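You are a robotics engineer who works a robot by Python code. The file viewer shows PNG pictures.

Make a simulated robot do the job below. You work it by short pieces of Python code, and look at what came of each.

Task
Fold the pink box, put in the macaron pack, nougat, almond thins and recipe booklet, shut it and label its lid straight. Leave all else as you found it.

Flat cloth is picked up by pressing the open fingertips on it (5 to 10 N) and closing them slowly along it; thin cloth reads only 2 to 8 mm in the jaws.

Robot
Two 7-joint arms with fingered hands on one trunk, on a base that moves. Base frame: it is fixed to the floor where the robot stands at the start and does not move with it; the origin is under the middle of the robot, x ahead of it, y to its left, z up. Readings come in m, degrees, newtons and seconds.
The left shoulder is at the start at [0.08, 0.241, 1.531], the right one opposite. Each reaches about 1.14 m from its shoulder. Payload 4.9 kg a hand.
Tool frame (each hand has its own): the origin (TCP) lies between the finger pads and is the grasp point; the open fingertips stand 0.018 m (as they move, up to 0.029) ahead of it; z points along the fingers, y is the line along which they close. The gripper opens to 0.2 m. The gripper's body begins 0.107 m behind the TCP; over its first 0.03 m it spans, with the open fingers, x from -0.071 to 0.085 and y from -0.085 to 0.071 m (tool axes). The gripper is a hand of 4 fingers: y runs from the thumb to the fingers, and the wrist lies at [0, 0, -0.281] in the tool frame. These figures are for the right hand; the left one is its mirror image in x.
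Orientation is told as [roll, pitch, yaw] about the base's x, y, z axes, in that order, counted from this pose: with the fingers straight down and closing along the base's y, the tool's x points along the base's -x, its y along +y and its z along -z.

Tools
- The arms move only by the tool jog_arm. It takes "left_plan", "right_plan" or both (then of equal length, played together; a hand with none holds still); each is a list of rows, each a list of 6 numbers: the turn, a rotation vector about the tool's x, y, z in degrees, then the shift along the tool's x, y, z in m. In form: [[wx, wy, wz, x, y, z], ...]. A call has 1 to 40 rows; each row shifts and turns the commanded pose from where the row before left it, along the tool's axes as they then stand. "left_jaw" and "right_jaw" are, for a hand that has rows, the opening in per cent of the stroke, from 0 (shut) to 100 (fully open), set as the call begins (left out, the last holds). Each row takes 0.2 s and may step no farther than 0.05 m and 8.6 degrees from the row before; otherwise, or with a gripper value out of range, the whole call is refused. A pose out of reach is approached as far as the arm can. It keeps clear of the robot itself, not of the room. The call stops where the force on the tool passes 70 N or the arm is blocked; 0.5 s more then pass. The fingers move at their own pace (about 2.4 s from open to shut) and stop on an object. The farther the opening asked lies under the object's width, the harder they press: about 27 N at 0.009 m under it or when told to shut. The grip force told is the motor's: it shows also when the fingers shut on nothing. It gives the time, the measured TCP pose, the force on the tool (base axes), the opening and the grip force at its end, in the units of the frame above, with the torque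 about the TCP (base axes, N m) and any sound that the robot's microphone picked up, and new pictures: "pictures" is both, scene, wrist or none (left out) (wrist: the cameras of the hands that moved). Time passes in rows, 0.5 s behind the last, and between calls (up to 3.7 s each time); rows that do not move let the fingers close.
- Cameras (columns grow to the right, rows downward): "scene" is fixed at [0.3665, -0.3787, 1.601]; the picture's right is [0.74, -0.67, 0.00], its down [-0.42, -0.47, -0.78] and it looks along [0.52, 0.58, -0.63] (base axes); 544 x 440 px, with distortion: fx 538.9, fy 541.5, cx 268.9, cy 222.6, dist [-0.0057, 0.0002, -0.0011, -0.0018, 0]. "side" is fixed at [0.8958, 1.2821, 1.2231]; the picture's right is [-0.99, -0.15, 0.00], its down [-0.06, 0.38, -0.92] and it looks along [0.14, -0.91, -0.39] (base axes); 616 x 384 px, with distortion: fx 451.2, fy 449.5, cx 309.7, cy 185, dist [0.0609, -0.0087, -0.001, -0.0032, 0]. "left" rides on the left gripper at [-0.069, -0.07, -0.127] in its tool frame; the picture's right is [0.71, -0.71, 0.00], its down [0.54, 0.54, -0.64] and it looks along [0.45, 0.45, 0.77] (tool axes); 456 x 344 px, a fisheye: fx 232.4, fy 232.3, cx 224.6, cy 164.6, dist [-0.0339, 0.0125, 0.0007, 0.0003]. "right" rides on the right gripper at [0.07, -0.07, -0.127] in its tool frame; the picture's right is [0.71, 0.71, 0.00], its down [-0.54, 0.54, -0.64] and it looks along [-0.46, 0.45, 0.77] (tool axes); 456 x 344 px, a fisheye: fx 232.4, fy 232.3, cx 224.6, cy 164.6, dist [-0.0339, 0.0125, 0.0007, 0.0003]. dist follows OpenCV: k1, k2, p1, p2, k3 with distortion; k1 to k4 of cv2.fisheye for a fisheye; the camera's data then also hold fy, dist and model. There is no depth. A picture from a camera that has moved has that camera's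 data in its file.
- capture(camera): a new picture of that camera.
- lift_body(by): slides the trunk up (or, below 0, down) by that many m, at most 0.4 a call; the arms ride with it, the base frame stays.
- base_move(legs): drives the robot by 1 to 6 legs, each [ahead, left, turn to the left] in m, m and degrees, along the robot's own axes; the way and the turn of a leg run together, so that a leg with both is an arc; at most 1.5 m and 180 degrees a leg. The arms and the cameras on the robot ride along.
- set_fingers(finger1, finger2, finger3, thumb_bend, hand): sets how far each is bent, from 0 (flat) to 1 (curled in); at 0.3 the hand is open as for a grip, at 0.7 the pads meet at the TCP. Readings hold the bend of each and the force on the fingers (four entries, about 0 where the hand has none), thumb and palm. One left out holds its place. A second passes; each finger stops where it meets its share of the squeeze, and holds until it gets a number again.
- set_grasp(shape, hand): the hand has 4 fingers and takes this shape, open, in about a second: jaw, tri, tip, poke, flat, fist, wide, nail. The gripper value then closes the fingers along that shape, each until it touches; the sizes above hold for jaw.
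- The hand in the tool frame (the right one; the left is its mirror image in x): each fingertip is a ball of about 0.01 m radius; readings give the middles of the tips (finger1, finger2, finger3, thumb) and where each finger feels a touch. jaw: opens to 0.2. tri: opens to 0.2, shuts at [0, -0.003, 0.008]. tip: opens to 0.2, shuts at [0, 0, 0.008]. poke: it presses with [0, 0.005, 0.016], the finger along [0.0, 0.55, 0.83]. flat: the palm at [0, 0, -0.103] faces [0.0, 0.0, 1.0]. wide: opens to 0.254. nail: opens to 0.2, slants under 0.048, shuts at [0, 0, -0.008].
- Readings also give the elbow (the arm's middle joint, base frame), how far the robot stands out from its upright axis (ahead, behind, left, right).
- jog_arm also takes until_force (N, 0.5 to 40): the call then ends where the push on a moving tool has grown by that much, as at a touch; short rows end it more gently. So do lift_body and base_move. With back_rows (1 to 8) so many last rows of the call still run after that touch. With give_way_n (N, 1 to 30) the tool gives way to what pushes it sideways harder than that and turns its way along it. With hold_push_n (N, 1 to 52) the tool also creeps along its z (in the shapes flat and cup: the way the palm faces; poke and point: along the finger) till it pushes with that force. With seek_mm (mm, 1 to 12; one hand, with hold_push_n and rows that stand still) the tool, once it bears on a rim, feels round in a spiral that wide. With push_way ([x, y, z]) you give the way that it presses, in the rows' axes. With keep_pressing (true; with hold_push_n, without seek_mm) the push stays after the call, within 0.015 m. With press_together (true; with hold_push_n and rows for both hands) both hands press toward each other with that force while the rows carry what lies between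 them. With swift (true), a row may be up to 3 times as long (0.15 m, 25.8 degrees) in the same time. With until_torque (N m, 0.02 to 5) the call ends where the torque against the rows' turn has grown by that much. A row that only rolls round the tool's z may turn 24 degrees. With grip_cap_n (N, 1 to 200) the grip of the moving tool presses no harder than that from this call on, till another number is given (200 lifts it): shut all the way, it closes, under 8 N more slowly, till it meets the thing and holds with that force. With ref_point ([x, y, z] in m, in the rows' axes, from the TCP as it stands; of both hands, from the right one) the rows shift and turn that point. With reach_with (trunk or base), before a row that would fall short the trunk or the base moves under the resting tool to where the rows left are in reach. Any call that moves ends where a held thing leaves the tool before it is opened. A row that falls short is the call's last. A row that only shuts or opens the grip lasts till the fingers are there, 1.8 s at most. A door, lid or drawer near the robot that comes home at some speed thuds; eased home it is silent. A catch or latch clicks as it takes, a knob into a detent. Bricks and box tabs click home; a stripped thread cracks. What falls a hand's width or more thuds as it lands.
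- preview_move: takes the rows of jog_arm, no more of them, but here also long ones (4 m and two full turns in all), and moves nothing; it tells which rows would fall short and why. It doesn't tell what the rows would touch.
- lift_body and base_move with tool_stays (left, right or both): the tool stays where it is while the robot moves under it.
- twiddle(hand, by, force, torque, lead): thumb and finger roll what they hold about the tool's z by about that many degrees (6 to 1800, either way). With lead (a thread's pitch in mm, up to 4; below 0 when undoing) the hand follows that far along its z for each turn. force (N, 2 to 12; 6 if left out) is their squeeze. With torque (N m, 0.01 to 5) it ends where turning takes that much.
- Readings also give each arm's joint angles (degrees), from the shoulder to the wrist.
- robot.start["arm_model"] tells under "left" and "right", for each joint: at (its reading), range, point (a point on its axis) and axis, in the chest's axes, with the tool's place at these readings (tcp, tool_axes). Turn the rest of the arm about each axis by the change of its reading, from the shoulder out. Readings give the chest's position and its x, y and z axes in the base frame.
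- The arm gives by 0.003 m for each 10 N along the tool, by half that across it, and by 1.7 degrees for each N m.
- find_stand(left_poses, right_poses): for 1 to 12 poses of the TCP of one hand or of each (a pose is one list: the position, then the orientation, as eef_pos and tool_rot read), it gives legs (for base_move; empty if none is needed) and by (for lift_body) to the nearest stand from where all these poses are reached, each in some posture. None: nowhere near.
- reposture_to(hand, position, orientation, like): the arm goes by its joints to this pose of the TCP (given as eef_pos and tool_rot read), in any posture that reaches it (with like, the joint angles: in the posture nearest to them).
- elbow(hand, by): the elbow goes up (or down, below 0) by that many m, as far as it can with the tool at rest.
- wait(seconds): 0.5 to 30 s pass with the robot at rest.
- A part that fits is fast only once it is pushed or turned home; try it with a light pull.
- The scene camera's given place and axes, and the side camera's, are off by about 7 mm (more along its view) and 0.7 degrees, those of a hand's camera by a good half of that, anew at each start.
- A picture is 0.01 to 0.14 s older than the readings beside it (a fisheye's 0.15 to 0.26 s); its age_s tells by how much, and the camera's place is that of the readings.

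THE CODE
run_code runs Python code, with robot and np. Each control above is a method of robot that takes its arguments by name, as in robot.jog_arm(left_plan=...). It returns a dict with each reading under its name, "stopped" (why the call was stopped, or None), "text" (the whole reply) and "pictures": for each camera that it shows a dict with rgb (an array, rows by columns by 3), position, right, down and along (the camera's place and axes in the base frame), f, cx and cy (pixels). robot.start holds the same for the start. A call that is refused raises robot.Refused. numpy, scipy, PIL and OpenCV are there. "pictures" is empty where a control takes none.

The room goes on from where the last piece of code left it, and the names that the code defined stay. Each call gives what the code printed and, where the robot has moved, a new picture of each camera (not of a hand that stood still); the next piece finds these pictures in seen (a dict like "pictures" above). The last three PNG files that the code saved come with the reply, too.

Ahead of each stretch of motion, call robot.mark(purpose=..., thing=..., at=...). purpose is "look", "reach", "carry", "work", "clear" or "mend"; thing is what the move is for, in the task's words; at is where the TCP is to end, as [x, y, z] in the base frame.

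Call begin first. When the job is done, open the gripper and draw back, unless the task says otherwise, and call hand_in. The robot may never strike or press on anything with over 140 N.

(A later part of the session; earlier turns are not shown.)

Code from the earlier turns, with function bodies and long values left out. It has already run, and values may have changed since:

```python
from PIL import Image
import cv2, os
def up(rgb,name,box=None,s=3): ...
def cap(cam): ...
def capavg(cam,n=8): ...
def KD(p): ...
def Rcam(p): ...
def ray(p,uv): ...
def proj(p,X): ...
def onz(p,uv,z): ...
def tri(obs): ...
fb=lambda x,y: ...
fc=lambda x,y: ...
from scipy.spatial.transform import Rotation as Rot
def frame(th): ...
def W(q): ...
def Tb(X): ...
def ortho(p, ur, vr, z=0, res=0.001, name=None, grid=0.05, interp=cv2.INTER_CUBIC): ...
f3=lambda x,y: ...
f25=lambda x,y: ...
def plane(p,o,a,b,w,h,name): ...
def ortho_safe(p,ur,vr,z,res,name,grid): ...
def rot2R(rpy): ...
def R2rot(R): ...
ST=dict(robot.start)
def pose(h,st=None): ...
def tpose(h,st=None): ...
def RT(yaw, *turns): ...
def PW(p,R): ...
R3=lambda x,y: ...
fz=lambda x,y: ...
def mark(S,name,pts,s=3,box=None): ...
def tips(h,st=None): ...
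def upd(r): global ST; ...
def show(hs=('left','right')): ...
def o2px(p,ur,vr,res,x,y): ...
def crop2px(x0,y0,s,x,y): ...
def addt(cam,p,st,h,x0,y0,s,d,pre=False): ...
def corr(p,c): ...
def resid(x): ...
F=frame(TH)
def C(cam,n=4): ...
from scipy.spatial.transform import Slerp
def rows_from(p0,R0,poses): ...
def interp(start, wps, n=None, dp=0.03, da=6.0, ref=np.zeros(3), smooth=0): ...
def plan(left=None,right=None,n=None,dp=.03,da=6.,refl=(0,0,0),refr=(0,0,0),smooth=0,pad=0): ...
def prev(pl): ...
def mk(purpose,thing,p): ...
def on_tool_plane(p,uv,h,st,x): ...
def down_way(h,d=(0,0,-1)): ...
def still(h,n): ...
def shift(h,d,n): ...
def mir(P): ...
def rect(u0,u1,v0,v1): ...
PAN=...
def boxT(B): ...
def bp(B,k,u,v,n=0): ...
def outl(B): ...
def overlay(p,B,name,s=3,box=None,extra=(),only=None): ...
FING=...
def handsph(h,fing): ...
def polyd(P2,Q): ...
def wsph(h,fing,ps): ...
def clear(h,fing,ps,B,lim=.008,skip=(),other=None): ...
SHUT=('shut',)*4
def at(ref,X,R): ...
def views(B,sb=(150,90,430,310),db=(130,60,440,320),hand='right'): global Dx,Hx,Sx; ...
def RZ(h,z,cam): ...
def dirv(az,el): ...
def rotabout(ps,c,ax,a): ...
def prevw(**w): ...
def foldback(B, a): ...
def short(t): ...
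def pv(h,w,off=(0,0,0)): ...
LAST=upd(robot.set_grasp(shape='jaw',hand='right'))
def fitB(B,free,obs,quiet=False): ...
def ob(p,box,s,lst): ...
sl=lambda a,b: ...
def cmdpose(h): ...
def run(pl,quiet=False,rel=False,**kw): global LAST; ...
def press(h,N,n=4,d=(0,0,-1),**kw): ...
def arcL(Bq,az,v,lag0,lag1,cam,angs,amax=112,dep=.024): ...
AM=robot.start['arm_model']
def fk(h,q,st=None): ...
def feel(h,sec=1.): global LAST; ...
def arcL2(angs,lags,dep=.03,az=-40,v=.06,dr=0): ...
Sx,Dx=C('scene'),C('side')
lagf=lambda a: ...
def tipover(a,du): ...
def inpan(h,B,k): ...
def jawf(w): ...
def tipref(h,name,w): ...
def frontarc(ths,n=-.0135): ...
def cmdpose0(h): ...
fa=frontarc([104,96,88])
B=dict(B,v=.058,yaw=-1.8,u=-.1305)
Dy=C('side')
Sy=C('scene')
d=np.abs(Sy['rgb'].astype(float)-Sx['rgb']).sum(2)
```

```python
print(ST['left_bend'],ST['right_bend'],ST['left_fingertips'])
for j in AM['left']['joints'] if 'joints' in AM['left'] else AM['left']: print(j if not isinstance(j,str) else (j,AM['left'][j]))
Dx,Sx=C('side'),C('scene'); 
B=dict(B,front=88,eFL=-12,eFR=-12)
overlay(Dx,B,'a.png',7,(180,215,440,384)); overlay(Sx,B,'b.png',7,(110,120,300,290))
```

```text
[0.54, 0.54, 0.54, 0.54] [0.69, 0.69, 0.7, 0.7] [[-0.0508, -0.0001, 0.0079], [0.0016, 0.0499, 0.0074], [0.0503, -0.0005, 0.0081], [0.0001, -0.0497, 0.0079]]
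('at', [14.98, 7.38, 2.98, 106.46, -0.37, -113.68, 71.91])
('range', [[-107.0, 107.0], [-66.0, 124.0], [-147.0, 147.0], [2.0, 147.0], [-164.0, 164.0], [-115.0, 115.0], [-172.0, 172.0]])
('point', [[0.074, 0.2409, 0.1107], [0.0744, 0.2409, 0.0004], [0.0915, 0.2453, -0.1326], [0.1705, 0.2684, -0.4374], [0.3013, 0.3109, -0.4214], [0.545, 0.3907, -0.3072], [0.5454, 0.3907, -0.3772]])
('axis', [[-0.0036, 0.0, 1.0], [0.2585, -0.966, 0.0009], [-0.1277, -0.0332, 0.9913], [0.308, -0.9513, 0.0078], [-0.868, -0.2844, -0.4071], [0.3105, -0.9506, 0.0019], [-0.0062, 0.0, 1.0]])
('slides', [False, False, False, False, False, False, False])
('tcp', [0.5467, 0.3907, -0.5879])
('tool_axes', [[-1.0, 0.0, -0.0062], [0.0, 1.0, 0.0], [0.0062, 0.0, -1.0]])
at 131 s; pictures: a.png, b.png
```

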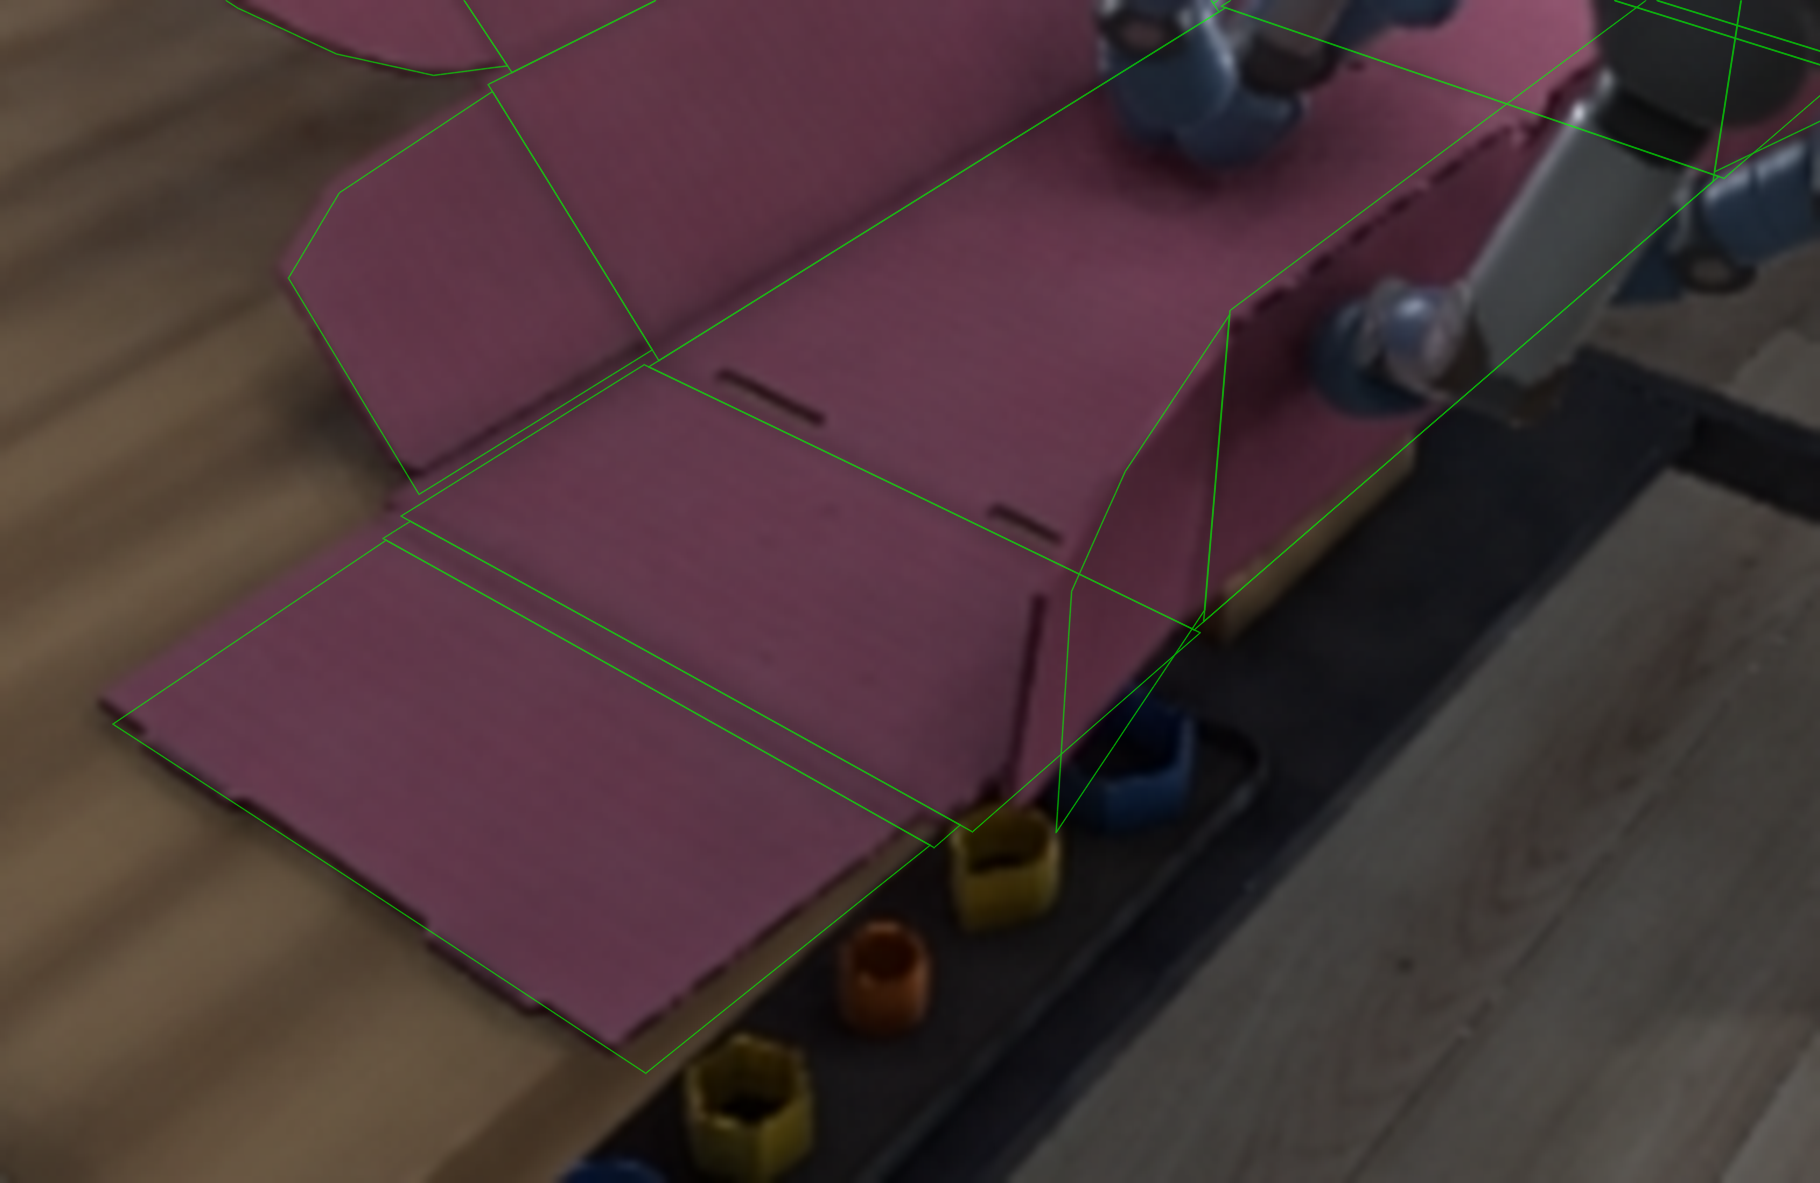

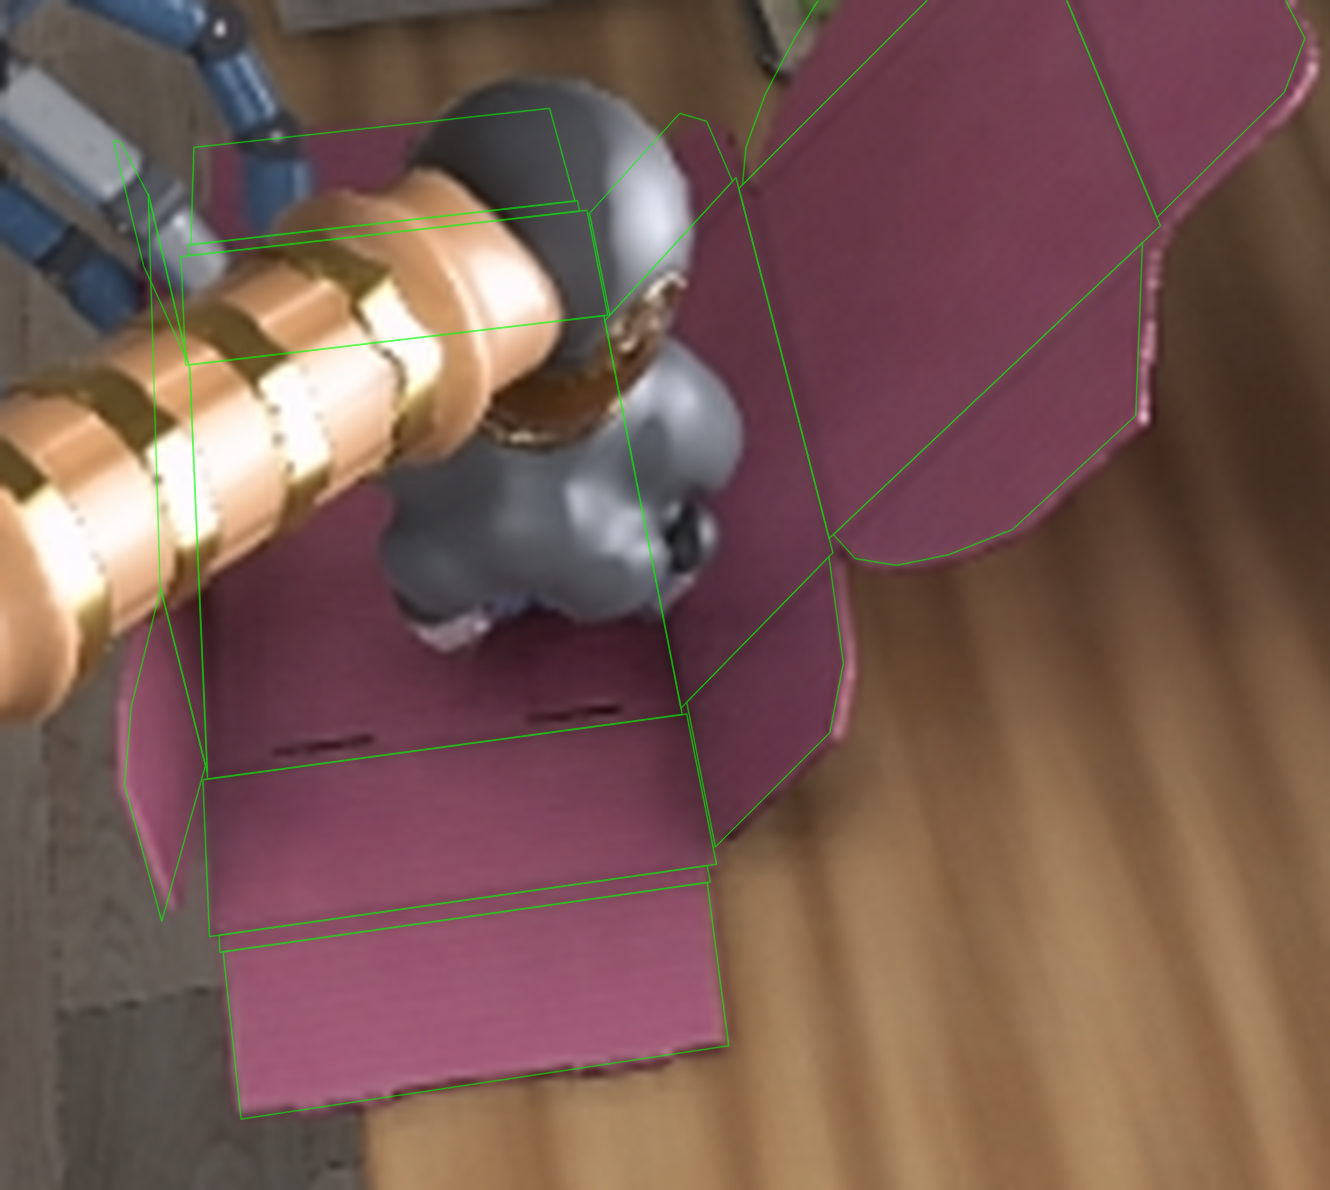

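```python
obs=ob(Dx,(180,215),7,[((770,397),('base',.042,.116,.001)),((100,703),('iL',.073,.284,0)),((617,1042),('iL',-.073,.284,0)),((1015,803),('eFL',-.0815,.195,0)),((1040,597),('eFL',-.138,.195,0)),((1232,325),('front',-.156,.12,0)),((278,268),('eBL',.138,.195,0))])
obs+=ob(Sx,(110,120),7,[((323,745),('base',-.042,-.116,.001)),((573,714),('base',.042,-.116,.001)),((241,1114),('iR',-.073,-.284,0)),((728,1044),('iR',.073,-.284,0)),((174,908),('eFR',-.0815,-.195,0)),((838,738),('eBR',.138,-.195,0))])
B=fitB(dict(B,oL=0),['u','v','yaw','front','eFL','eFR','oL','back'],obs)
KEYS=list(PAN); HL=dict(front=.24,back=.24,lid=.224,tuck=.214,wL=.144,wR=.144,eFL=.074,eFR=.074,eBL=.074,eBR=.074,oL=.157,oR=.157,tL=.154,tR=.154,iL=.152,iR=.152)
def _ccw(P):
    P=np.array(P,float); a=.5*np.sum(P[:,0]*np.roll(P[:,1],-1)-P[:,1]*np.roll(P[:,0],-1)); P=P if a>0 else P[::-1]
    M=cv2.moments((P*1000).astype(np.float32)); return P,abs(a),np.array([M['m10']/M['m00'],M['m01']/M['m00'],0])*.001
PG={k:_ccw(PAN[k][3]) for k in PAN}
ANC={}
for k in KEYS: ANC[k]=([] if PAN[k][0] is None else ANC[PAN[k][0]]+[k])
def fastT(Bq,T0):
    T={'base':T0}
    for k in KEYS[1:]:
        par,h,ax,_=PAN[k]; a=np.radians(Bq.get(k,0)); c,s=np.cos(a),np.sin(a); x,y=ax
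        R=np.array([[c+x*x*(1-c),x*y*(1-c),y*s],[x*y*(1-c),c+y*y*(1-c),-x*s],[-y*s,x*s,c]]); M=np.eye(4); hp=np.array([h[0],h[1],0.]); M[:3,:3]=R; M[:3,3]=hp-R@hp; T[k]=T[par]@M
    return T
def closest2(k,Q):
    P=PG[k][0]; E=np.roll(P,-1,0)-P; D=Q[:,None,:2]-P[None]; t=np.clip((D*E).sum(2)/(E*E).sum(1),0,1); Cc=P+t[...,None]*E
    d=((Q[:,None,:2]-Cc)**2).sum(2); j=d.argmin(1); ins=((E[:,0]*D[...,1]-E[:,1]*D[...,0])>=0).all(1)
    return np.where(ins[:,None],Q[:,:2],Cc[np.arange(len(Q)),j]),ins
def edgepts(k,ds=.012,skiphinge=.004):
    P=PG[k][0]; o=[]
    for i in range(len(P)):
        a,b=P[i],P[(i+1)%len(P)]; n=max(1,int(np.linalg.norm(b-a)/ds)); o+=list(a+(b-a)*np.arange(n)[:,None]/n)
    o=np.array(o); h,ax=np.array(PAN[k][1]),np.array(PAN[k][2]); d=np.abs((o-h)@np.array([-ax[1],ax[0]])); o=o[d>skiphinge]; return np.c_[o,np.zeros(len(o))]
def bendf(b):
    A=[np.array(FING[n]) for n in('flat0','open','shut')]
    return A[0]+(A[1]-A[0])*b/.3 if b<.3 else A[1]+(A[2]-A[1])*(b-.3)/.4
class Sim:
    def __init__(s,B,mx,free,pairs=(),mu=.4,muc=.4,rho=7.5,My=.95,frac=.52):
        s.B=dict(B); s.mx={k:mx.get(k,0) for k in HL}; s.free=list(free); s.pairs=list(pairs); s.mu,s.muc,s.rho,s.My,s.frac=mu,muc,rho,My,frac
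        s.T0=boxT(B)['base']; s.Xp=None; s.EP={a:edgepts(a) for a,b in s.pairs}; s.cont={}; s.lim={k:145 for k in HL}; s.lim.update(tL=100,tR=100,iL=100,iR=100)
    def mom(s,k,a):
        M=s.My*HL[k]; m=max(s.mx[k],12); st=max(0,min(m-12,s.frac*m)); kk=M/(m-st); q=kk*(a-st); ex=max(a-s.lim[k],0)
        return np.clip(q,-M,M)+ex*.5, (kk if abs(q)<M else kk*.05)+(.5 if ex>0 else 0)
    def step(s,X,r,N,it=25):
        Tp=fastT(s.B,s.T0); Xp=X if s.Xp is None else s.Xp; ix={k:i for i,k in enumerate(s.free)}; n=len(ix); kc=4e4; rad=np.pi/180
        for _ in range(it):
            T=fastT(s.B,s.T0); g=np.zeros(n); H=np.zeros((n,n)); s.cont={}; s.Fh=np.zeros(3)
            HA={k:((T[k]@np.r_[PAN[k][1],0,1])[:3],T[k][:3,:3]@np.r_[PAN[k][2],0]) for k in s.free}
            def Jp(k,x):
                J=np.zeros((3,n))
                for a in ANC[k]:
                    if a in ix: w_,d_=HA[a][1],x-HA[a][0]; J[:,ix[a]]=np.array([w_[1]*d_[2]-w_[2]*d_[1],w_[2]*d_[0]-w_[0]*d_[2],w_[0]*d_[1]-w_[1]*d_[0]])*rad
                return J
            for k in s.free: m,kk=s.mom(k,s.B.get(k,0)); g[ix[k]]+=m*rad; H[ix[k],ix[k]]+=(kk+3e-4)*rad
            mov=[k for k in KEYS if any(a in ix for a in ANC[k])]
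            for k in mov: g+=Jp(k,T[k][:3,:3]@PG[k][2]+T[k][:3,3])[2]*PG[k][1]*s.rho
            def contact(k,Y,Yp,rr,names,own,mu):
                nonlocal g,H
                Q=(Y-T[k][:3,3])@T[k][:3,:3]; near=np.where(np.abs(Q[:,2])<rr+.004)[0]
                if not len(near): return
                Q=Q[near]; c2,ins=closest2(k,Q); Qp=(Yp[near]-Tp[k][:3,3])@Tp[k][:3,:3]; insp=closest2(k,Qp)[1]
                Cl=np.c_[c2,np.zeros(len(Q))]; D=Q-Cl; d=np.linalg.norm(D,axis=1)+1e-9; nl=D/d[:,None]
                both=ins&insp; sg=np.sign(Qp[:,2]); d=np.where(both,Q[:,2]*sg,d); nl[both]=np.c_[0*sg,0*sg,sg][both]
                for i in np.where(d<rr[near]+.001)[0]:
                    j=near[i]; pen=rr[j]+.001-d[i]; nw=T[k][:3,:3]@nl[i]; x=T[k][:3,:3]@Cl[i]+T[k][:3,3]; J=Jp(k,x)-(Jp(own,Y[j]) if own else 0); Jn=nw@J
                    f=kc*pen; g+=f*Jn; H+=kc*np.outer(Jn,Jn)
                    dl=(x-(Tp[k][:3,:3]@Cl[i]+Tp[k][:3,3]))-(Y[j]-Yp[j]); Pt=np.eye(3)-np.outer(nw,nw); dl=Pt@dl; cv_=mu*min(f,s.fcap)/np.sqrt(dl@dl+1e-8); Jt=Pt@J
                    g+=cv_*(dl@Jt); H+=cv_*Jt.T@Jt
                    key=(names[j] if own is None else own)+'>'+k; s.cont[key]=s.cont.get(key,0)+f
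                    if own is None: s.Fh+=f*nw+cv_*dl
            s.fcap=6
            for k in mov: contact(k,X,Xp,r,N,None,s.mu)
            for a,b in s.pairs:
                E=s.EP[a]; contact(b,E@T[a][:3,:3].T+T[a][:3,3],E@Tp[a][:3,:3].T+Tp[a][:3,3],np.full(len(E),.0008),None,a,s.muc)
            for k in mov:
                for q in PG[k][0]:
                    x=T[k][:3,:2]@q+T[k][:3,3]
                    if x[2]<.0009 and x[0]>-.179: Jn=-Jp(k,x)[2]; g+=kc*(.0009-x[2])*Jn; H+=kc*np.outer(Jn,Jn)
            d=-np.linalg.solve(H,g); m=np.abs(d).max(); d*=min(1,(1.5 if _<it*.6 else .3)/(m+1e-9))
            for k in s.free: s.B[k]=s.B.get(k,0)+d[ix[k]]
            if m<.02: break
        for k in s.free: s.mx[k]=max(s.mx[k],s.B[k])
        s.Xp=X
    def go(s,keys,every=1,ds=.003,fixed=()):
        # keys: list of {hand:(bends,(p,R))}
        def sph(kf):
            L=[wsph(h,[bendf(b) for b in bs],ps) for h,(bs,ps) in list(kf.items())+list(fixed)]; hs=[h for h,_ in list(kf.items())+list(fixed)]
            return np.concatenate([l[0] for l in L]),np.concatenate([l[1] for l in L]),np.concatenate([[h[0].upper()+n for n in l[2]] for h,l in zip(hs,L)])
        for i,kf in enumerate(keys):
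            X,r,N=sph(kf); X0=X if s.Xp is None or len(s.Xp)!=len(X) else s.Xp
            if X0 is X: s.Xp=None
            m=max(1,int(np.linalg.norm(X-X0,axis=1).max()/ds))
            for j in range(m): s.step(X0+(X-X0)*(j+1)/m,r,N)
            if i%every==0 or i==len(keys)-1: print(i,' '.join('%s=%.0f'%(k,s.B[k]) for k in s.free),'|',' '.join('%s:%.1f'%kv for kv in s.cont.items()),'| F',s.Fh.round(1))
        return s
def bx(u,v,z,B_=None):
    B_=B_ or B; return bp(B_,'base',u,v,z-.001)
MX=dict(front=145,back=136)
import time; t0=time.time()
s=Sim(dict(B,front=80),MX,['front','back','lid']); s.go([{'right':([.7]*4,tpose('right'))}]*3); print(time.time()-t0)
```

```text
{'u': -0.1276, 'v': 0.0579, 'yaw': -2.4, 'front': 83.3, 'eFL': -8.1, 'eFR': -9.3, 'oL': 1.0, 'back': 44.7} px [0.3 0.9 0.7 2.3 1.1 1.2 0.5 0.  0.4 0.4 0.4 1.8 0.4]
0 front=75 back=54 lid=-2 |  | F [0. 0. 0.]
1 front=75 back=54 lid=-2 |  | F [0. 0. 0.]
2 front=75 back=54 lid=-2 |  | F [0. 0. 0.]
0.044576406478881836
at 131 s; pictures: none, as the robot has not moved
```

```python
MX=dict(front=145,back=124,eFL=0,eFR=0)
def RY(z,y):
    z=np.array(z,float);z/=np.linalg.norm(z); y=np.array(y,float);y-=z*(y@z);y/=np.linalg.norm(y); return np.c_[np.cross(y,z),y,z]
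def bd(az,el,B_=None): return dirv(az+(B_ or B)['yaw'],el)
Bs=dict(B,oL=0,front=76,back=45)
def spanpose(u0,vt,zt,el=-28,az=-90): return at([0,0,.008],bx(u0,vt,zt),RY(bd(az,el),bd(0,0)))
def trial(u0,vt,zt,el,bs,tight):
    s=Sim(Bs,MX,['front','back','lid','eFL','eBL','wL'],rho=8.3)
    keys=[{'left':(bs,spanpose(u0,v,zt+.004,el))} for v in np.arange(.215,vt-.001,-.02)]+[{'left':(bs,spanpose(u0,vt,zt,el))}]
    s.go(keys,fixed=[('right',([.7]*4,tpose('right')))])
    ps=spanpose(u0,vt,zt,el); print(clear('left',[bendf(b) for b in bs],ps,s.B,.006))
    X=wsph('left',[bendf(b) for b in bs],ps); T0=boxT(B)['base']; print('f3 tip',((X[0][X[2]=='f32'][-1]-T0[:3,3])@T0[:3,:3]).round(4))
    s.Xp=None
    for t in tight: s.go([{'left':(bs,ps)},{'left':(t,ps)}],every=5); bs=t
    return s
s=trial(.008,.095,.036,-28,[.55,.12,.645,.15],[[.55,.25,.645,.25],[.55,.36,.645,.3]])
```

```text
0 front=75 back=44 lid=-2 eFL=-0 eBL=-0 wL=-0 |  | F [0. 0. 0.]
1 front=75 back=44 lid=-2 eFL=-0 eBL=-0 wL=-0 |  | F [0. 0. 0.]
2 front=75 back=45 lid=-2 eFL=-0 eBL=0 wL=-0 | Lf22>eBL:0.5 | F [0.3 0.3 0.2]
3 front=79 back=55 lid=-2 eFL=3 eBL=5 wL=-0 | Lth1>eFL:0.5 Lf21>eBL:0.9 | F [0.4 1.  0.4]
4 front=84 back=65 lid=-1 eFL=5 eBL=8 wL=-0 | Lth0>eFL:0.4 Lth1>eFL:0.4 Lf21>eBL:1.6 | F [0.6 1.8 1.2]
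5 front=90 back=74 lid=-1 eFL=7 eBL=10 wL=-0 | Lth0>eFL:1.1 Lf20>eBL:2.2 | F [0.6 2.4 1.7]
6 front=96 back=75 lid=-1 eFL=8 eBL=23 wL=-0 | Lth0>eFL:1.2 Lf20>eBL:1.8 Rbody>wR:0.2 | F [0.3 2.  1.6]
7 front=98 back=75 lid=-2 eFL=8 eBL=25 wL=-0 | Lth0>eFL:2.8 Lf20>eBL:3.3 Rbody>wR:0.4 | F [0.7 2.5 5.7]
['f31-base(in) 5', 'f32-base(in) 1', 'th0-eFL(out) -0', 'f20-eBL(out) -0', 'f30-oL(in) 6', 'f31-oL(in) 3', 'f32-oL(in) 3', 'f31-table 5', 'f32-table 3']
f3 tip [0.008  0.1067 0.0132]
0 front=98 back=75 lid=-1 eFL=8 eBL=25 wL=-0 | Lth0>eFL:2.0 Lf20>eBL:1.9 | F [0.4 2.1 2.6]
1 front=99 back=76 lid=-1 eFL=9 eBL=25 wL=-0 | Lth0>eFL:1.7 Lf20>eBL:2.4 | F [0.2 2.9 2.4]
0 front=99 back=76 lid=-1 eFL=9 eBL=25 wL=-0 | Lth0>eFL:1.4 Lf20>eBL:1.7 | F [0.2 1.9 1.5]
1 front=99 back=81 lid=-1 eFL=9 eBL=24 wL=-0 | Lth0>eFL:1.4 Lf20>eBL:1.4 | F [0.3 1.7 0.8]
at 131 s; pictures: none, as the robot has not moved
```

```python
from scipy.optimize import brentq
T0=boxT(B)['base']
def inbox(X): return (np.array(X)-T0[:3,3])@T0[:3,:3]+[0,0,.001]
def spanpose(u0,vt,zt,el=-28,az=-90,roll=0): return at([0,0,.008],bx(u0,vt,zt),RY(bd(az,el),bd(az+90,-roll)))
def tipb(h,name,b,ps):
    m=1 if h=='right' else -1; d=dict(f1=(m,0),f2=(0,1),f3=(-m,0),th=(0,-1))[name]; c=bendf(b)[3]; return ps[0]+ps[1]@np.array([d[0]*c[0],d[1]*c[0],c[1]])
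def pdist(h,bs,ps,Bq,k,parts):
    X,r,N=wsph(h,[bendf(b) for b in bs],ps); T=boxT(Bq)[k]; i=np.isin(N,parts); Q=(X[i]-T[:3,3])@T[:3,:3]; c2,_=closest2(k,Q); return (np.linalg.norm(Q-np.c_[c2,0*Q[:,0]],axis=1)-r[i]-.001).min()
def nsig(X,Bq,k): T=boxT(Bq)[k]; return ((X-T[:3,3])@T[:3,:3])[2]
Bt=dict(Bs,front=87,back=87,lid=-1,eFL=-8,eBL=28)
res=[]
for el in(-28,-34,-40):
 for roll in(0,6,10):
  for az in(-90,-80,-100):
   for u0 in(-.012,0,.012):
    for vt in(.08,.09,.10):
     for zt in(.04,.05):
      ps=spanpose(u0,vt,zt,el,az,roll)
      try:
        bt=brentq(lambda b:nsig(tipb('left','th',b,ps),Bt,'front')+.0125,0,.69); b2=brentq(lambda b:nsig(tipb('left','f2',b,ps),Bt,'back')+.0125,0,.69); b3=brentq(lambda b:tipb('left','f3',b,ps)[2]-.0135,.3,.75)
      except Exception: continue
      bs=[.55,b2,b3,bt]
      c=[pdist('left',bs,ps,Bt,'eFL',['th0','th1','th2']),pdist('left',bs,ps,Bt,'front',['th0','th1']),pdist('left',bs,ps,Bt,'back',['f20','f21']),pdist('left',bs,ps,Bt,'wL',['f20','f21','body','f10']),pdist('left',bs,ps,Bt,'lid',['f20','f21'])]
      res.append((el,roll,az,u0,vt,zt,np.round(bs,2),np.round(np.array(c)*1000),inbox(tipb('left','f3',b3,ps)).round(3),inbox(tipb('left','th',bt,ps)).round(3),inbox(tipb('left','f2',b2,ps)).round(3)))
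ok=[r for r in res if r[7][0]>=-1 and r[7][1]>=-3 and r[7][2]>=-2 and r[7][3]>=0 and r[7][4]>=0 and r[9][2]<.07]
ok.sort(key=lambda r:r[8][1])
print(len(res),len(ok))
for r in ok[:25]: print(*r)
```

```text
486 51
-28 10 -80 -0.012 0.09 0.04 [0.55 0.31 0.62 0.4 ] [ 1.  2.  5. 33. 36.] [-0.019  0.103  0.014] [-0.094  0.07   0.052] [0.092 0.117 0.026]
-28 6 -80 -0.012 0.09 0.04 [0.55 0.31 0.62 0.41] [-1.  2.  2. 27. 30.] [-0.017  0.104  0.013] [-0.093  0.073  0.047] [0.093 0.114 0.032]
-34 6 -80 -0.012 0.09 0.04 [0.55 0.31 0.62 0.41] [ 2.  2.  1. 22. 27.] [-0.018  0.107  0.013] [-0.093  0.072  0.046] [0.093 0.115 0.033]
-34 10 -80 -0.012 0.09 0.04 [0.55 0.31 0.61 0.4 ] [ 4.  2.  5. 27. 33.] [-0.02   0.107  0.014] [-0.094  0.069  0.051] [0.092 0.118 0.027]
-34 10 -80 0 0.09 0.04 [0.55 0.36 0.61 0.35] [-0. -2.  2. 25. 30.] [-0.008  0.107  0.014] [-0.094  0.066  0.052] [0.092 0.115 0.029]
-28 10 -80 -0.012 0.09 0.05 [0.55 0.31 0.58 0.4 ] [ 6.  2.  5. 24. 28.] [-0.022  0.108  0.013] [-0.094  0.07   0.062] [0.093 0.117 0.036]
-28 10 -80 0 0.09 0.05 [0.55 0.36 0.58 0.35] [ 3. -1.  3. 22. 26.] [-0.01   0.108  0.013] [-0.094  0.067  0.064] [0.093 0.114 0.037]
-28 10 -80 0.012 0.09 0.05 [0.55 0.41 0.58 0.3 ] [ 1. -3.  1. 20. 23.] [0.002 0.108 0.013] [-0.094  0.064  0.065] [0.093 0.111 0.039]
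-28 0 -80 -0.012 0.09 0.05 [0.55 0.31 0.58 0.41] [ 1.  3. -2.  9. 13.] [-0.015  0.109  0.013] [-0.094  0.076  0.05 ] [0.094 0.109 0.05 ]
-28 6 -80 -0.012 0.09 0.05 [0.55 0.31 0.58 0.41] [ 4.  2.  2. 18. 22.] [-0.019  0.109  0.013] [-0.094  0.072  0.057] [0.093 0.114 0.042]
-28 6 -80 0 0.09 0.05 [0.55 0.36 0.58 0.36] [-0. -1.  0. 16. 20.] [-0.007  0.109  0.013] [-0.094  0.07   0.058] [0.093 0.111 0.043]
-40 10 -80 -0.012 0.09 0.04 [0.55 0.31 0.6  0.41] [ 6.  1.  4. 21. 28.] [-0.021  0.111  0.013] [-0.094  0.069  0.049] [0.093 0.119 0.029]
-40 10 -80 0 0.09 0.04 [0.55 0.36 0.6  0.35] [ 3. -3.  1. 18. 26.] [-0.009  0.111  0.013] [-0.094  0.066  0.051] [0.093 0.115 0.031]
-40 6 -80 -0.012 0.09 0.04 [0.55 0.31 0.6  0.41] [ 4.  2.  0. 16. 23.] [-0.019  0.112  0.013] [-0.093  0.072  0.046] [0.093 0.115 0.034]
-40 6 -80 0 0.09 0.04 [0.55 0.36 0.6  0.36] [-0. -3. -1. 14. 21.] [-0.007  0.112  0.013] [-0.093  0.069  0.046] [0.093 0.112 0.035]
-28 10 -80 -0.012 0.1 0.04 [0.55 0.31 0.62 0.4 ] [ 1.  2. 15. 38. 42.] [-0.019  0.113  0.014] [-0.094  0.08   0.052] [0.092 0.127 0.026]
-28 6 -80 -0.012 0.1 0.04 [0.55 0.31 0.62 0.41] [-1.  2. 12. 32. 36.] [-0.017  0.114  0.013] [-0.093  0.083  0.047] [0.093 0.124 0.032]
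-34 6 -80 -0.012 0.09 0.05 [0.55 0.31 0.57 0.41] [ 5.  2.  1. 13. 19.] [-0.02   0.114  0.014] [-0.094  0.072  0.056] [0.093 0.115 0.043]
-34 6 -80 0 0.09 0.05 [0.55 0.36 0.57 0.36] [ 2. -1. -0. 11. 17.] [-0.008  0.114  0.014] [-0.094  0.069  0.057] [0.093 0.112 0.044]
-34 10 -80 -0.012 0.09 0.05 [0.55 0.31 0.57 0.4 ] [ 8.  2.  5. 19. 25.] [-0.023  0.114  0.014] [-0.094  0.069  0.061] [0.093 0.118 0.037]
-34 10 -80 0 0.09 0.05 [0.55 0.36 0.57 0.35] [ 6. -1.  2. 17. 22.] [-0.011  0.114  0.014] [-0.094  0.066  0.062] [0.093 0.115 0.039]
-34 10 -80 0.012 0.09 0.05 [0.55 0.41 0.57 0.3 ] [ 6. -3.  1. 14. 20.] [0.001 0.114 0.014] [-0.094  0.063  0.064] [0.093 0.112 0.04 ]
-34 6 -80 -0.012 0.1 0.04 [0.55 0.31 0.62 0.41] [ 1.  2. 11. 27. 33.] [-0.018  0.117  0.013] [-0.093  0.082  0.046] [0.093 0.125 0.033]
-34 10 -80 -0.012 0.1 0.04 [0.55 0.31 0.61 0.4 ] [ 2.  2. 14. 33. 39.] [-0.02   0.117  0.014] [-0.094  0.079  0.051] [0.092 0.128 0.027]
-28 10 -80 -0.012 0.1 0.05 [0.55 0.31 0.58 0.4 ] [ 4.  2. 15. 29. 35.] [-0.022  0.118  0.013] [-0.094  0.08   0.062] [0.093 0.127 0.036]
at 131 s; pictures: none, as the robot has not moved
```

```python
def spanpath(du=0,dz=0,dv=0):
    return [spanpose(u+du,v+dv,z+dz,-30,az,8) for u,v,z,az in[(.008,.245,.052,-88),(.006,.21,.05,-88),(.003,.18,.049,-87),(-.002,.155,.049,-85),(-.007,.13,.049,-82),(-.011,.105,.048,-80),(-.012,.087,.047,-80),(-.012,.087,.044,-80)]]
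bs0=[.55,.1,.603,.15]
for du,dz in((0,0),(.004,0),(-.004,0)):
    s=Sim(Bs,MX,['front','back','lid','eFL','eBL','wL'],rho=8.3); P_=spanpath(du,dz)
    s.go([{'left':(bs0,ps)} for ps in P_],fixed=[('right',([.7]*4,tpose('right')))],every=1 if du==0 else 7)
    print(clear('left',[bendf(b) for b in bs0],P_[-1],s.B,.006,other=('right',SHUT,tpose('right'))),inbox(tipb('left','f3',bs0[2],P_[-1])))
    s.Xp=None; s.go([{'left':(bs0,P_[-1])},{'left':([.55,.31,.603,.40],P_[-1])}])
P_=spanpath()
for ps in P_[:3]: print(ps[0],clear('left',[bendf(b) for b in bs0],ps,Bs,.012))
```

```text
0 front=75 back=44 lid=-2 eFL=-0 eBL=-0 wL=-0 |  | F [0. 0. 0.]
1 front=75 back=44 lid=-2 eFL=-0 eBL=-0 wL=-0 |  | F [0. 0. 0.]
2 front=75 back=44 lid=-2 eFL=-0 eBL=-0 wL=-0 |  | F [0. 0. 0.]
3 front=75 back=56 lid=-2 eFL=-0 eBL=7 wL=-0 | Lf21>eBL:0.5 Lf22>eBL:0.5 | F [0.6 0.9 0. ]
4 front=75 back=61 lid=-2 eFL=-0 eBL=23 wL=-0 | Lf21>eBL:1.2 | F [ 0.6  1.2 -0. ]
5 front=75 back=55 lid=-2 eFL=-0 eBL=44 wL=-0 | Lf20>eBL:0.5 Lf21>eBL:0.5 | F [0.4 1.1 0. ]
6 front=75 back=56 lid=-2 eFL=-0 eBL=55 wL=-0 | Lf22>back:1.0 Lf20>eBL:0.9 Lf22>eBL:1.0 | F [ 1.   2.9 -0.8]
7 front=75 back=57 lid=-2 eFL=-0 eBL=54 wL=-0 | Lf20>eBL:0.9 | F [0.4 0.9 0. ]
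['f31-base(in) 6', 'f32-base(in) 0', 'f22-back(out) 1', 'f20-eBL(out) -0', 'f21-eBL(out) 1', 'f22-eBL(out) 1', 'f31-oL(in) 5', 'f32-oL(in) 5', 'f32-table 2'] [-0.0193  0.1037  0.0138]
0 front=75 back=57 lid=-2 eFL=-0 eBL=54 wL=-0 | Lf20>eBL:0.9 | F [ 0.5  0.7 -0.3]
1 front=85 back=93 lid=0 eFL=-0 eBL=31 wL=0 | Lth2>front:0.6 Lf22>back:1.9 Lf20>eBL:0.1 Lf22>eBL:1.9 | F [2.5 2.7 0.6]
0 front=75 back=44 lid=-2 eFL=-0 eBL=-0 wL=-0 |  | F [0. 0. 0.]
7 front=75 back=59 lid=-2 eFL=-0 eBL=52 wL=-0 | Lf20>eBL:2.5 | F [0.7 2.4 0.6]
['f31-base(in) 6', 'f32-base(in) 0', 'th0-front(out) 4', 'th1-front(out) 4', 'f22-back(out) 5', 'th0-eFL(out) 5', 'th1-eFL(out) 5', 'f20-eBL(out) -0', 'f21-eBL(out) 2', 'f22-eBL(out) 4', 'f31-oL(in) 5', 'f32-oL(in) 5', 'f32-table 2'] [-0.0153  0.1037  0.0138]
0 front=75 back=59 lid=-2 eFL=-0 eBL=52 wL=-0 | Lf20>eBL:1.5 | F [ 0.8  1.3 -0.1]
1 front=90 back=87 lid=-0 eFL=-0 eBL=34 wL=-0 | Lth2>front:0.9 Lf22>back:1.4 Lf20>eBL:0.4 Lf22>eBL:1.4 | F [1.5 2.2 0.7]
0 front=75 back=44 lid=-2 eFL=-0 eBL=-0 wL=-0 |  | F [0. 0. 0.]
7 front=75 back=61 lid=-2 eFL=-0 eBL=54 wL=-0 | Lf20>eBL:0.9 | F [0.5 0.9 0.1]
['f31-base(in) 6', 'f32-base(in) 0', 'f22-back(out) 1', 'f20-eBL(out) -0', 'f21-eBL(out) 1', 'f22-eBL(out) 1', 'f31-oL(in) 5', 'f32-oL(in) 5', 'f32-table 2'] [-0.0233  0.1037  0.0138]
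0 front=75 back=61 lid=-2 eFL=-0 eBL=54 wL=-0 | Lf20>eBL:0.9 | F [ 0.6  0.7 -0.2]
1 front=81 back=98 lid=0 eFL=-0 eBL=28 wL=0 | Lth1>front:0.3 Lf22>back:30.2 Lf20>eBL:15.0 Lf22>eBL:30.2 | F [67.3 33.3 11.2]
[-0.1093  0.3093  0.056 ] ['f32-iL(in) 8', 'f32-table 10', 'f30-white 10']
[-0.1128  0.2744  0.054 ] ['f31-iL(in) 11', 'f32-iL(in) 6', 'f32-table 8']
[-0.1171  0.2445  0.053 ] ['th1-eFL(out) 9', 'th2-eFL(out) 6', 'f22-eBL(out) 5', 'f32-oL(in) 5', 'f32-tL(in) 6', 'f31-iL(in) 10', 'f32-iL(in) 8', 'f32-table 7']
at 131 s; pictures: none, as the robot has not moved
```

```python
def spanpath(du=0,dz=0,dv=0):
    return [spanpose(u+du,v+dv,z+dz,-30,az,6) for u,v,z,az in[(.010,.222,.066,-88),(.010,.2,.054,-88),(.008,.18,.052,-87),(.003,.155,.052,-85),(-.004,.13,.052,-82),(-.009,.105,.052,-80),(-.010,.083,.051,-80),(-.010,.083,.048,-80)]]
P_=spanpath(); bs0=[.55,.1,.585,.13]
print(inbox(tipb('left','f3',bs0[2],P_[-1])))
s=Sim(Bs,MX,['front','back','lid','eFL','eBL','wL'],rho=8.3)
s.go([{'left':(bs0,ps)} for ps in P_],fixed=[('right',([.7]*4,tpose('right')))])
p0,R0_=tpose('left')
Rm=Slerp([0,1],Rot.from_matrix([R0_,P_[0][1]]))([.15,.6]).as_matrix()
way=[(p0+[-.015,.025,.05],Rm[0]),(np.array([-.17,.235,.135]),Rm[1]),P_[0]]
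pl=plan(left=way,dp=.035,da=7,smooth=2)
for ps in pl['left']: print(ps[0],clear('left',[bendf(.54)]*4,ps,dict(Bs,front=80),.012,other=('right',SHUT,tpose('right'))))
print(prev({'left':pl['left']+P_[1:]}))
```

```text
[-0.017   0.1021  0.0139]
0 front=75 back=44 lid=-2 eFL=-0 eBL=-0 wL=-0 |  | F [0. 0. 0.]
1 front=75 back=44 lid=-2 eFL=-0 eBL=-0 wL=-0 |  | F [0. 0. 0.]
2 front=75 back=44 lid=-2 eFL=-0 eBL=-0 wL=-0 |  | F [0. 0. 0.]
3 front=75 back=53 lid=-2 eFL=-0 eBL=4 wL=-0 | Lf22>eBL:3.0 | F [1.8 2.  1.8]
4 front=75 back=71 lid=-1 eFL=-0 eBL=11 wL=-0 | Lf21>eBL:3.1 | F [1.3 2.3 2. ]
5 front=75 back=72 lid=-1 eFL=-0 eBL=31 wL=-0 | Lf20>eBL:1.0 Lf21>eBL:1.0 | F [0.7 1.6 1.2]
6 front=75 back=65 lid=-1 eFL=-0 eBL=54 wL=-0 | Lf22>back:0.3 Lf20>eBL:1.3 Lf22>eBL:0.3 | F [0.9 1.7 0.5]
7 front=75 back=66 lid=-1 eFL=-0 eBL=54 wL=-0 | Lf20>eBL:1.1 | F [0.6 1.  0.2]
[-0.2138  0.1119  0.1048] ['th2-front(out) 4']
[-0.2169  0.1243  0.1215] []
[-0.2149  0.1384  0.1307] []
[-0.2089  0.154   0.1336] []
[-0.2013  0.1701  0.1342] []
[-0.1935  0.1863  0.1344] []
[-0.1857  0.2026  0.1346] []
[-0.1777  0.2183  0.1341] []
[-0.1691  0.2321  0.1309] []
[-0.1596  0.2431  0.1235] []
[-0.1494  0.2521  0.1133] []
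[-0.1391  0.2606  0.1025] []
[-0.1288  0.2691  0.0917] []
[-0.1186  0.2777  0.0808] []
[-0.1083  0.2862  0.07  ] ['f32-iL(in) 9', 'f32-table 11']
every row is in reach
left fingertips at the last pose, as now bent (base frame): [[0.949, 0.637, 0.891], [1.001, 0.646, 0.843], [0.959, 0.687, 0.805], [0.907, 0.678, 0.852]]
at 131 s; pictures: scene, side
```

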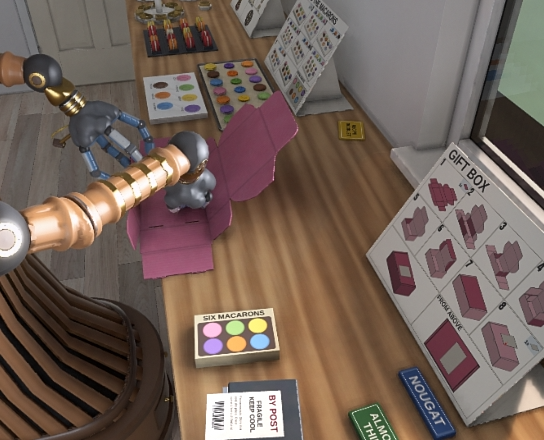

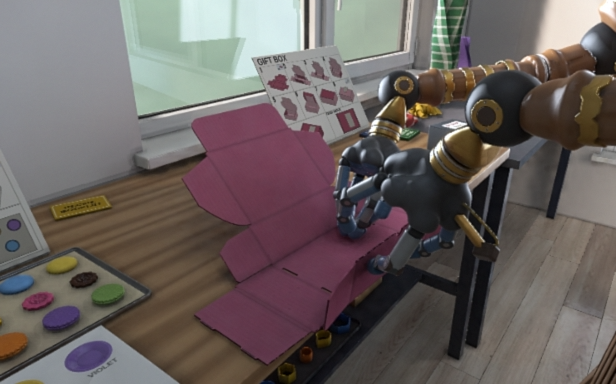

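```python
mk('reach','pink box (span both long walls)',P_[-1][0])
run(pl,rel=True)
def fingers(h,bs):
    global LAST
    kw={k:float(b) for k,b in zip(('finger1','finger2','finger3','thumb_bend'),bs) if b is not None}
    LAST=upd(robot.set_fingers(hand=h,**kw)); print('t',ST['t'],ST[h+'_bend'],'ff',ST[h+'_finger forces'],'F',(F@np.array(ST[h+'_force'])).round(1),'sound',LAST.get('sound'),'tips(box)\n',inbox(Tb(tips(h))).round(4))
fingers('left',bs0)
print(ST['left_fingertips'])
views(Bs,sb=(60,90,340,310),db=(180,110,500,384),hand='left')
```

```text
t 135.4 left p [-0.106   0.2867  0.0684] err [ 2.2  0.5 -1.6] 0.4 F [-0.5  0.4  0.4] w 0.0806 ff [0.1, 0.1, 0.1, 0.1, 0.0, 0.0] q [-44.3, -7.7, 76.3, 86.8, 61.1, -115.4, -17.5]
t 136.7 [0.55, 0.34, 0.58, 0.36] ff [0.0, 0.0, 0.1, 0.0, 0.0, 0.0] F [ 0.5 -0.9  0.6] sound None tips(box)
 [[ 0.0154  0.1993  0.106 ]
 [ 0.1103  0.233   0.0589]
 [ 0.0058  0.2429  0.0307]
 [-0.108   0.22    0.0777]]
[[-0.0471, 0.0004, 0.0086], [0.0002, 0.101, 0.0055], [0.0404, 0.0, 0.0077], [0.0004, -0.1185, 0.0009]]
at 137 s; pictures: scene, left, side, a.png, b.png, c.png
```

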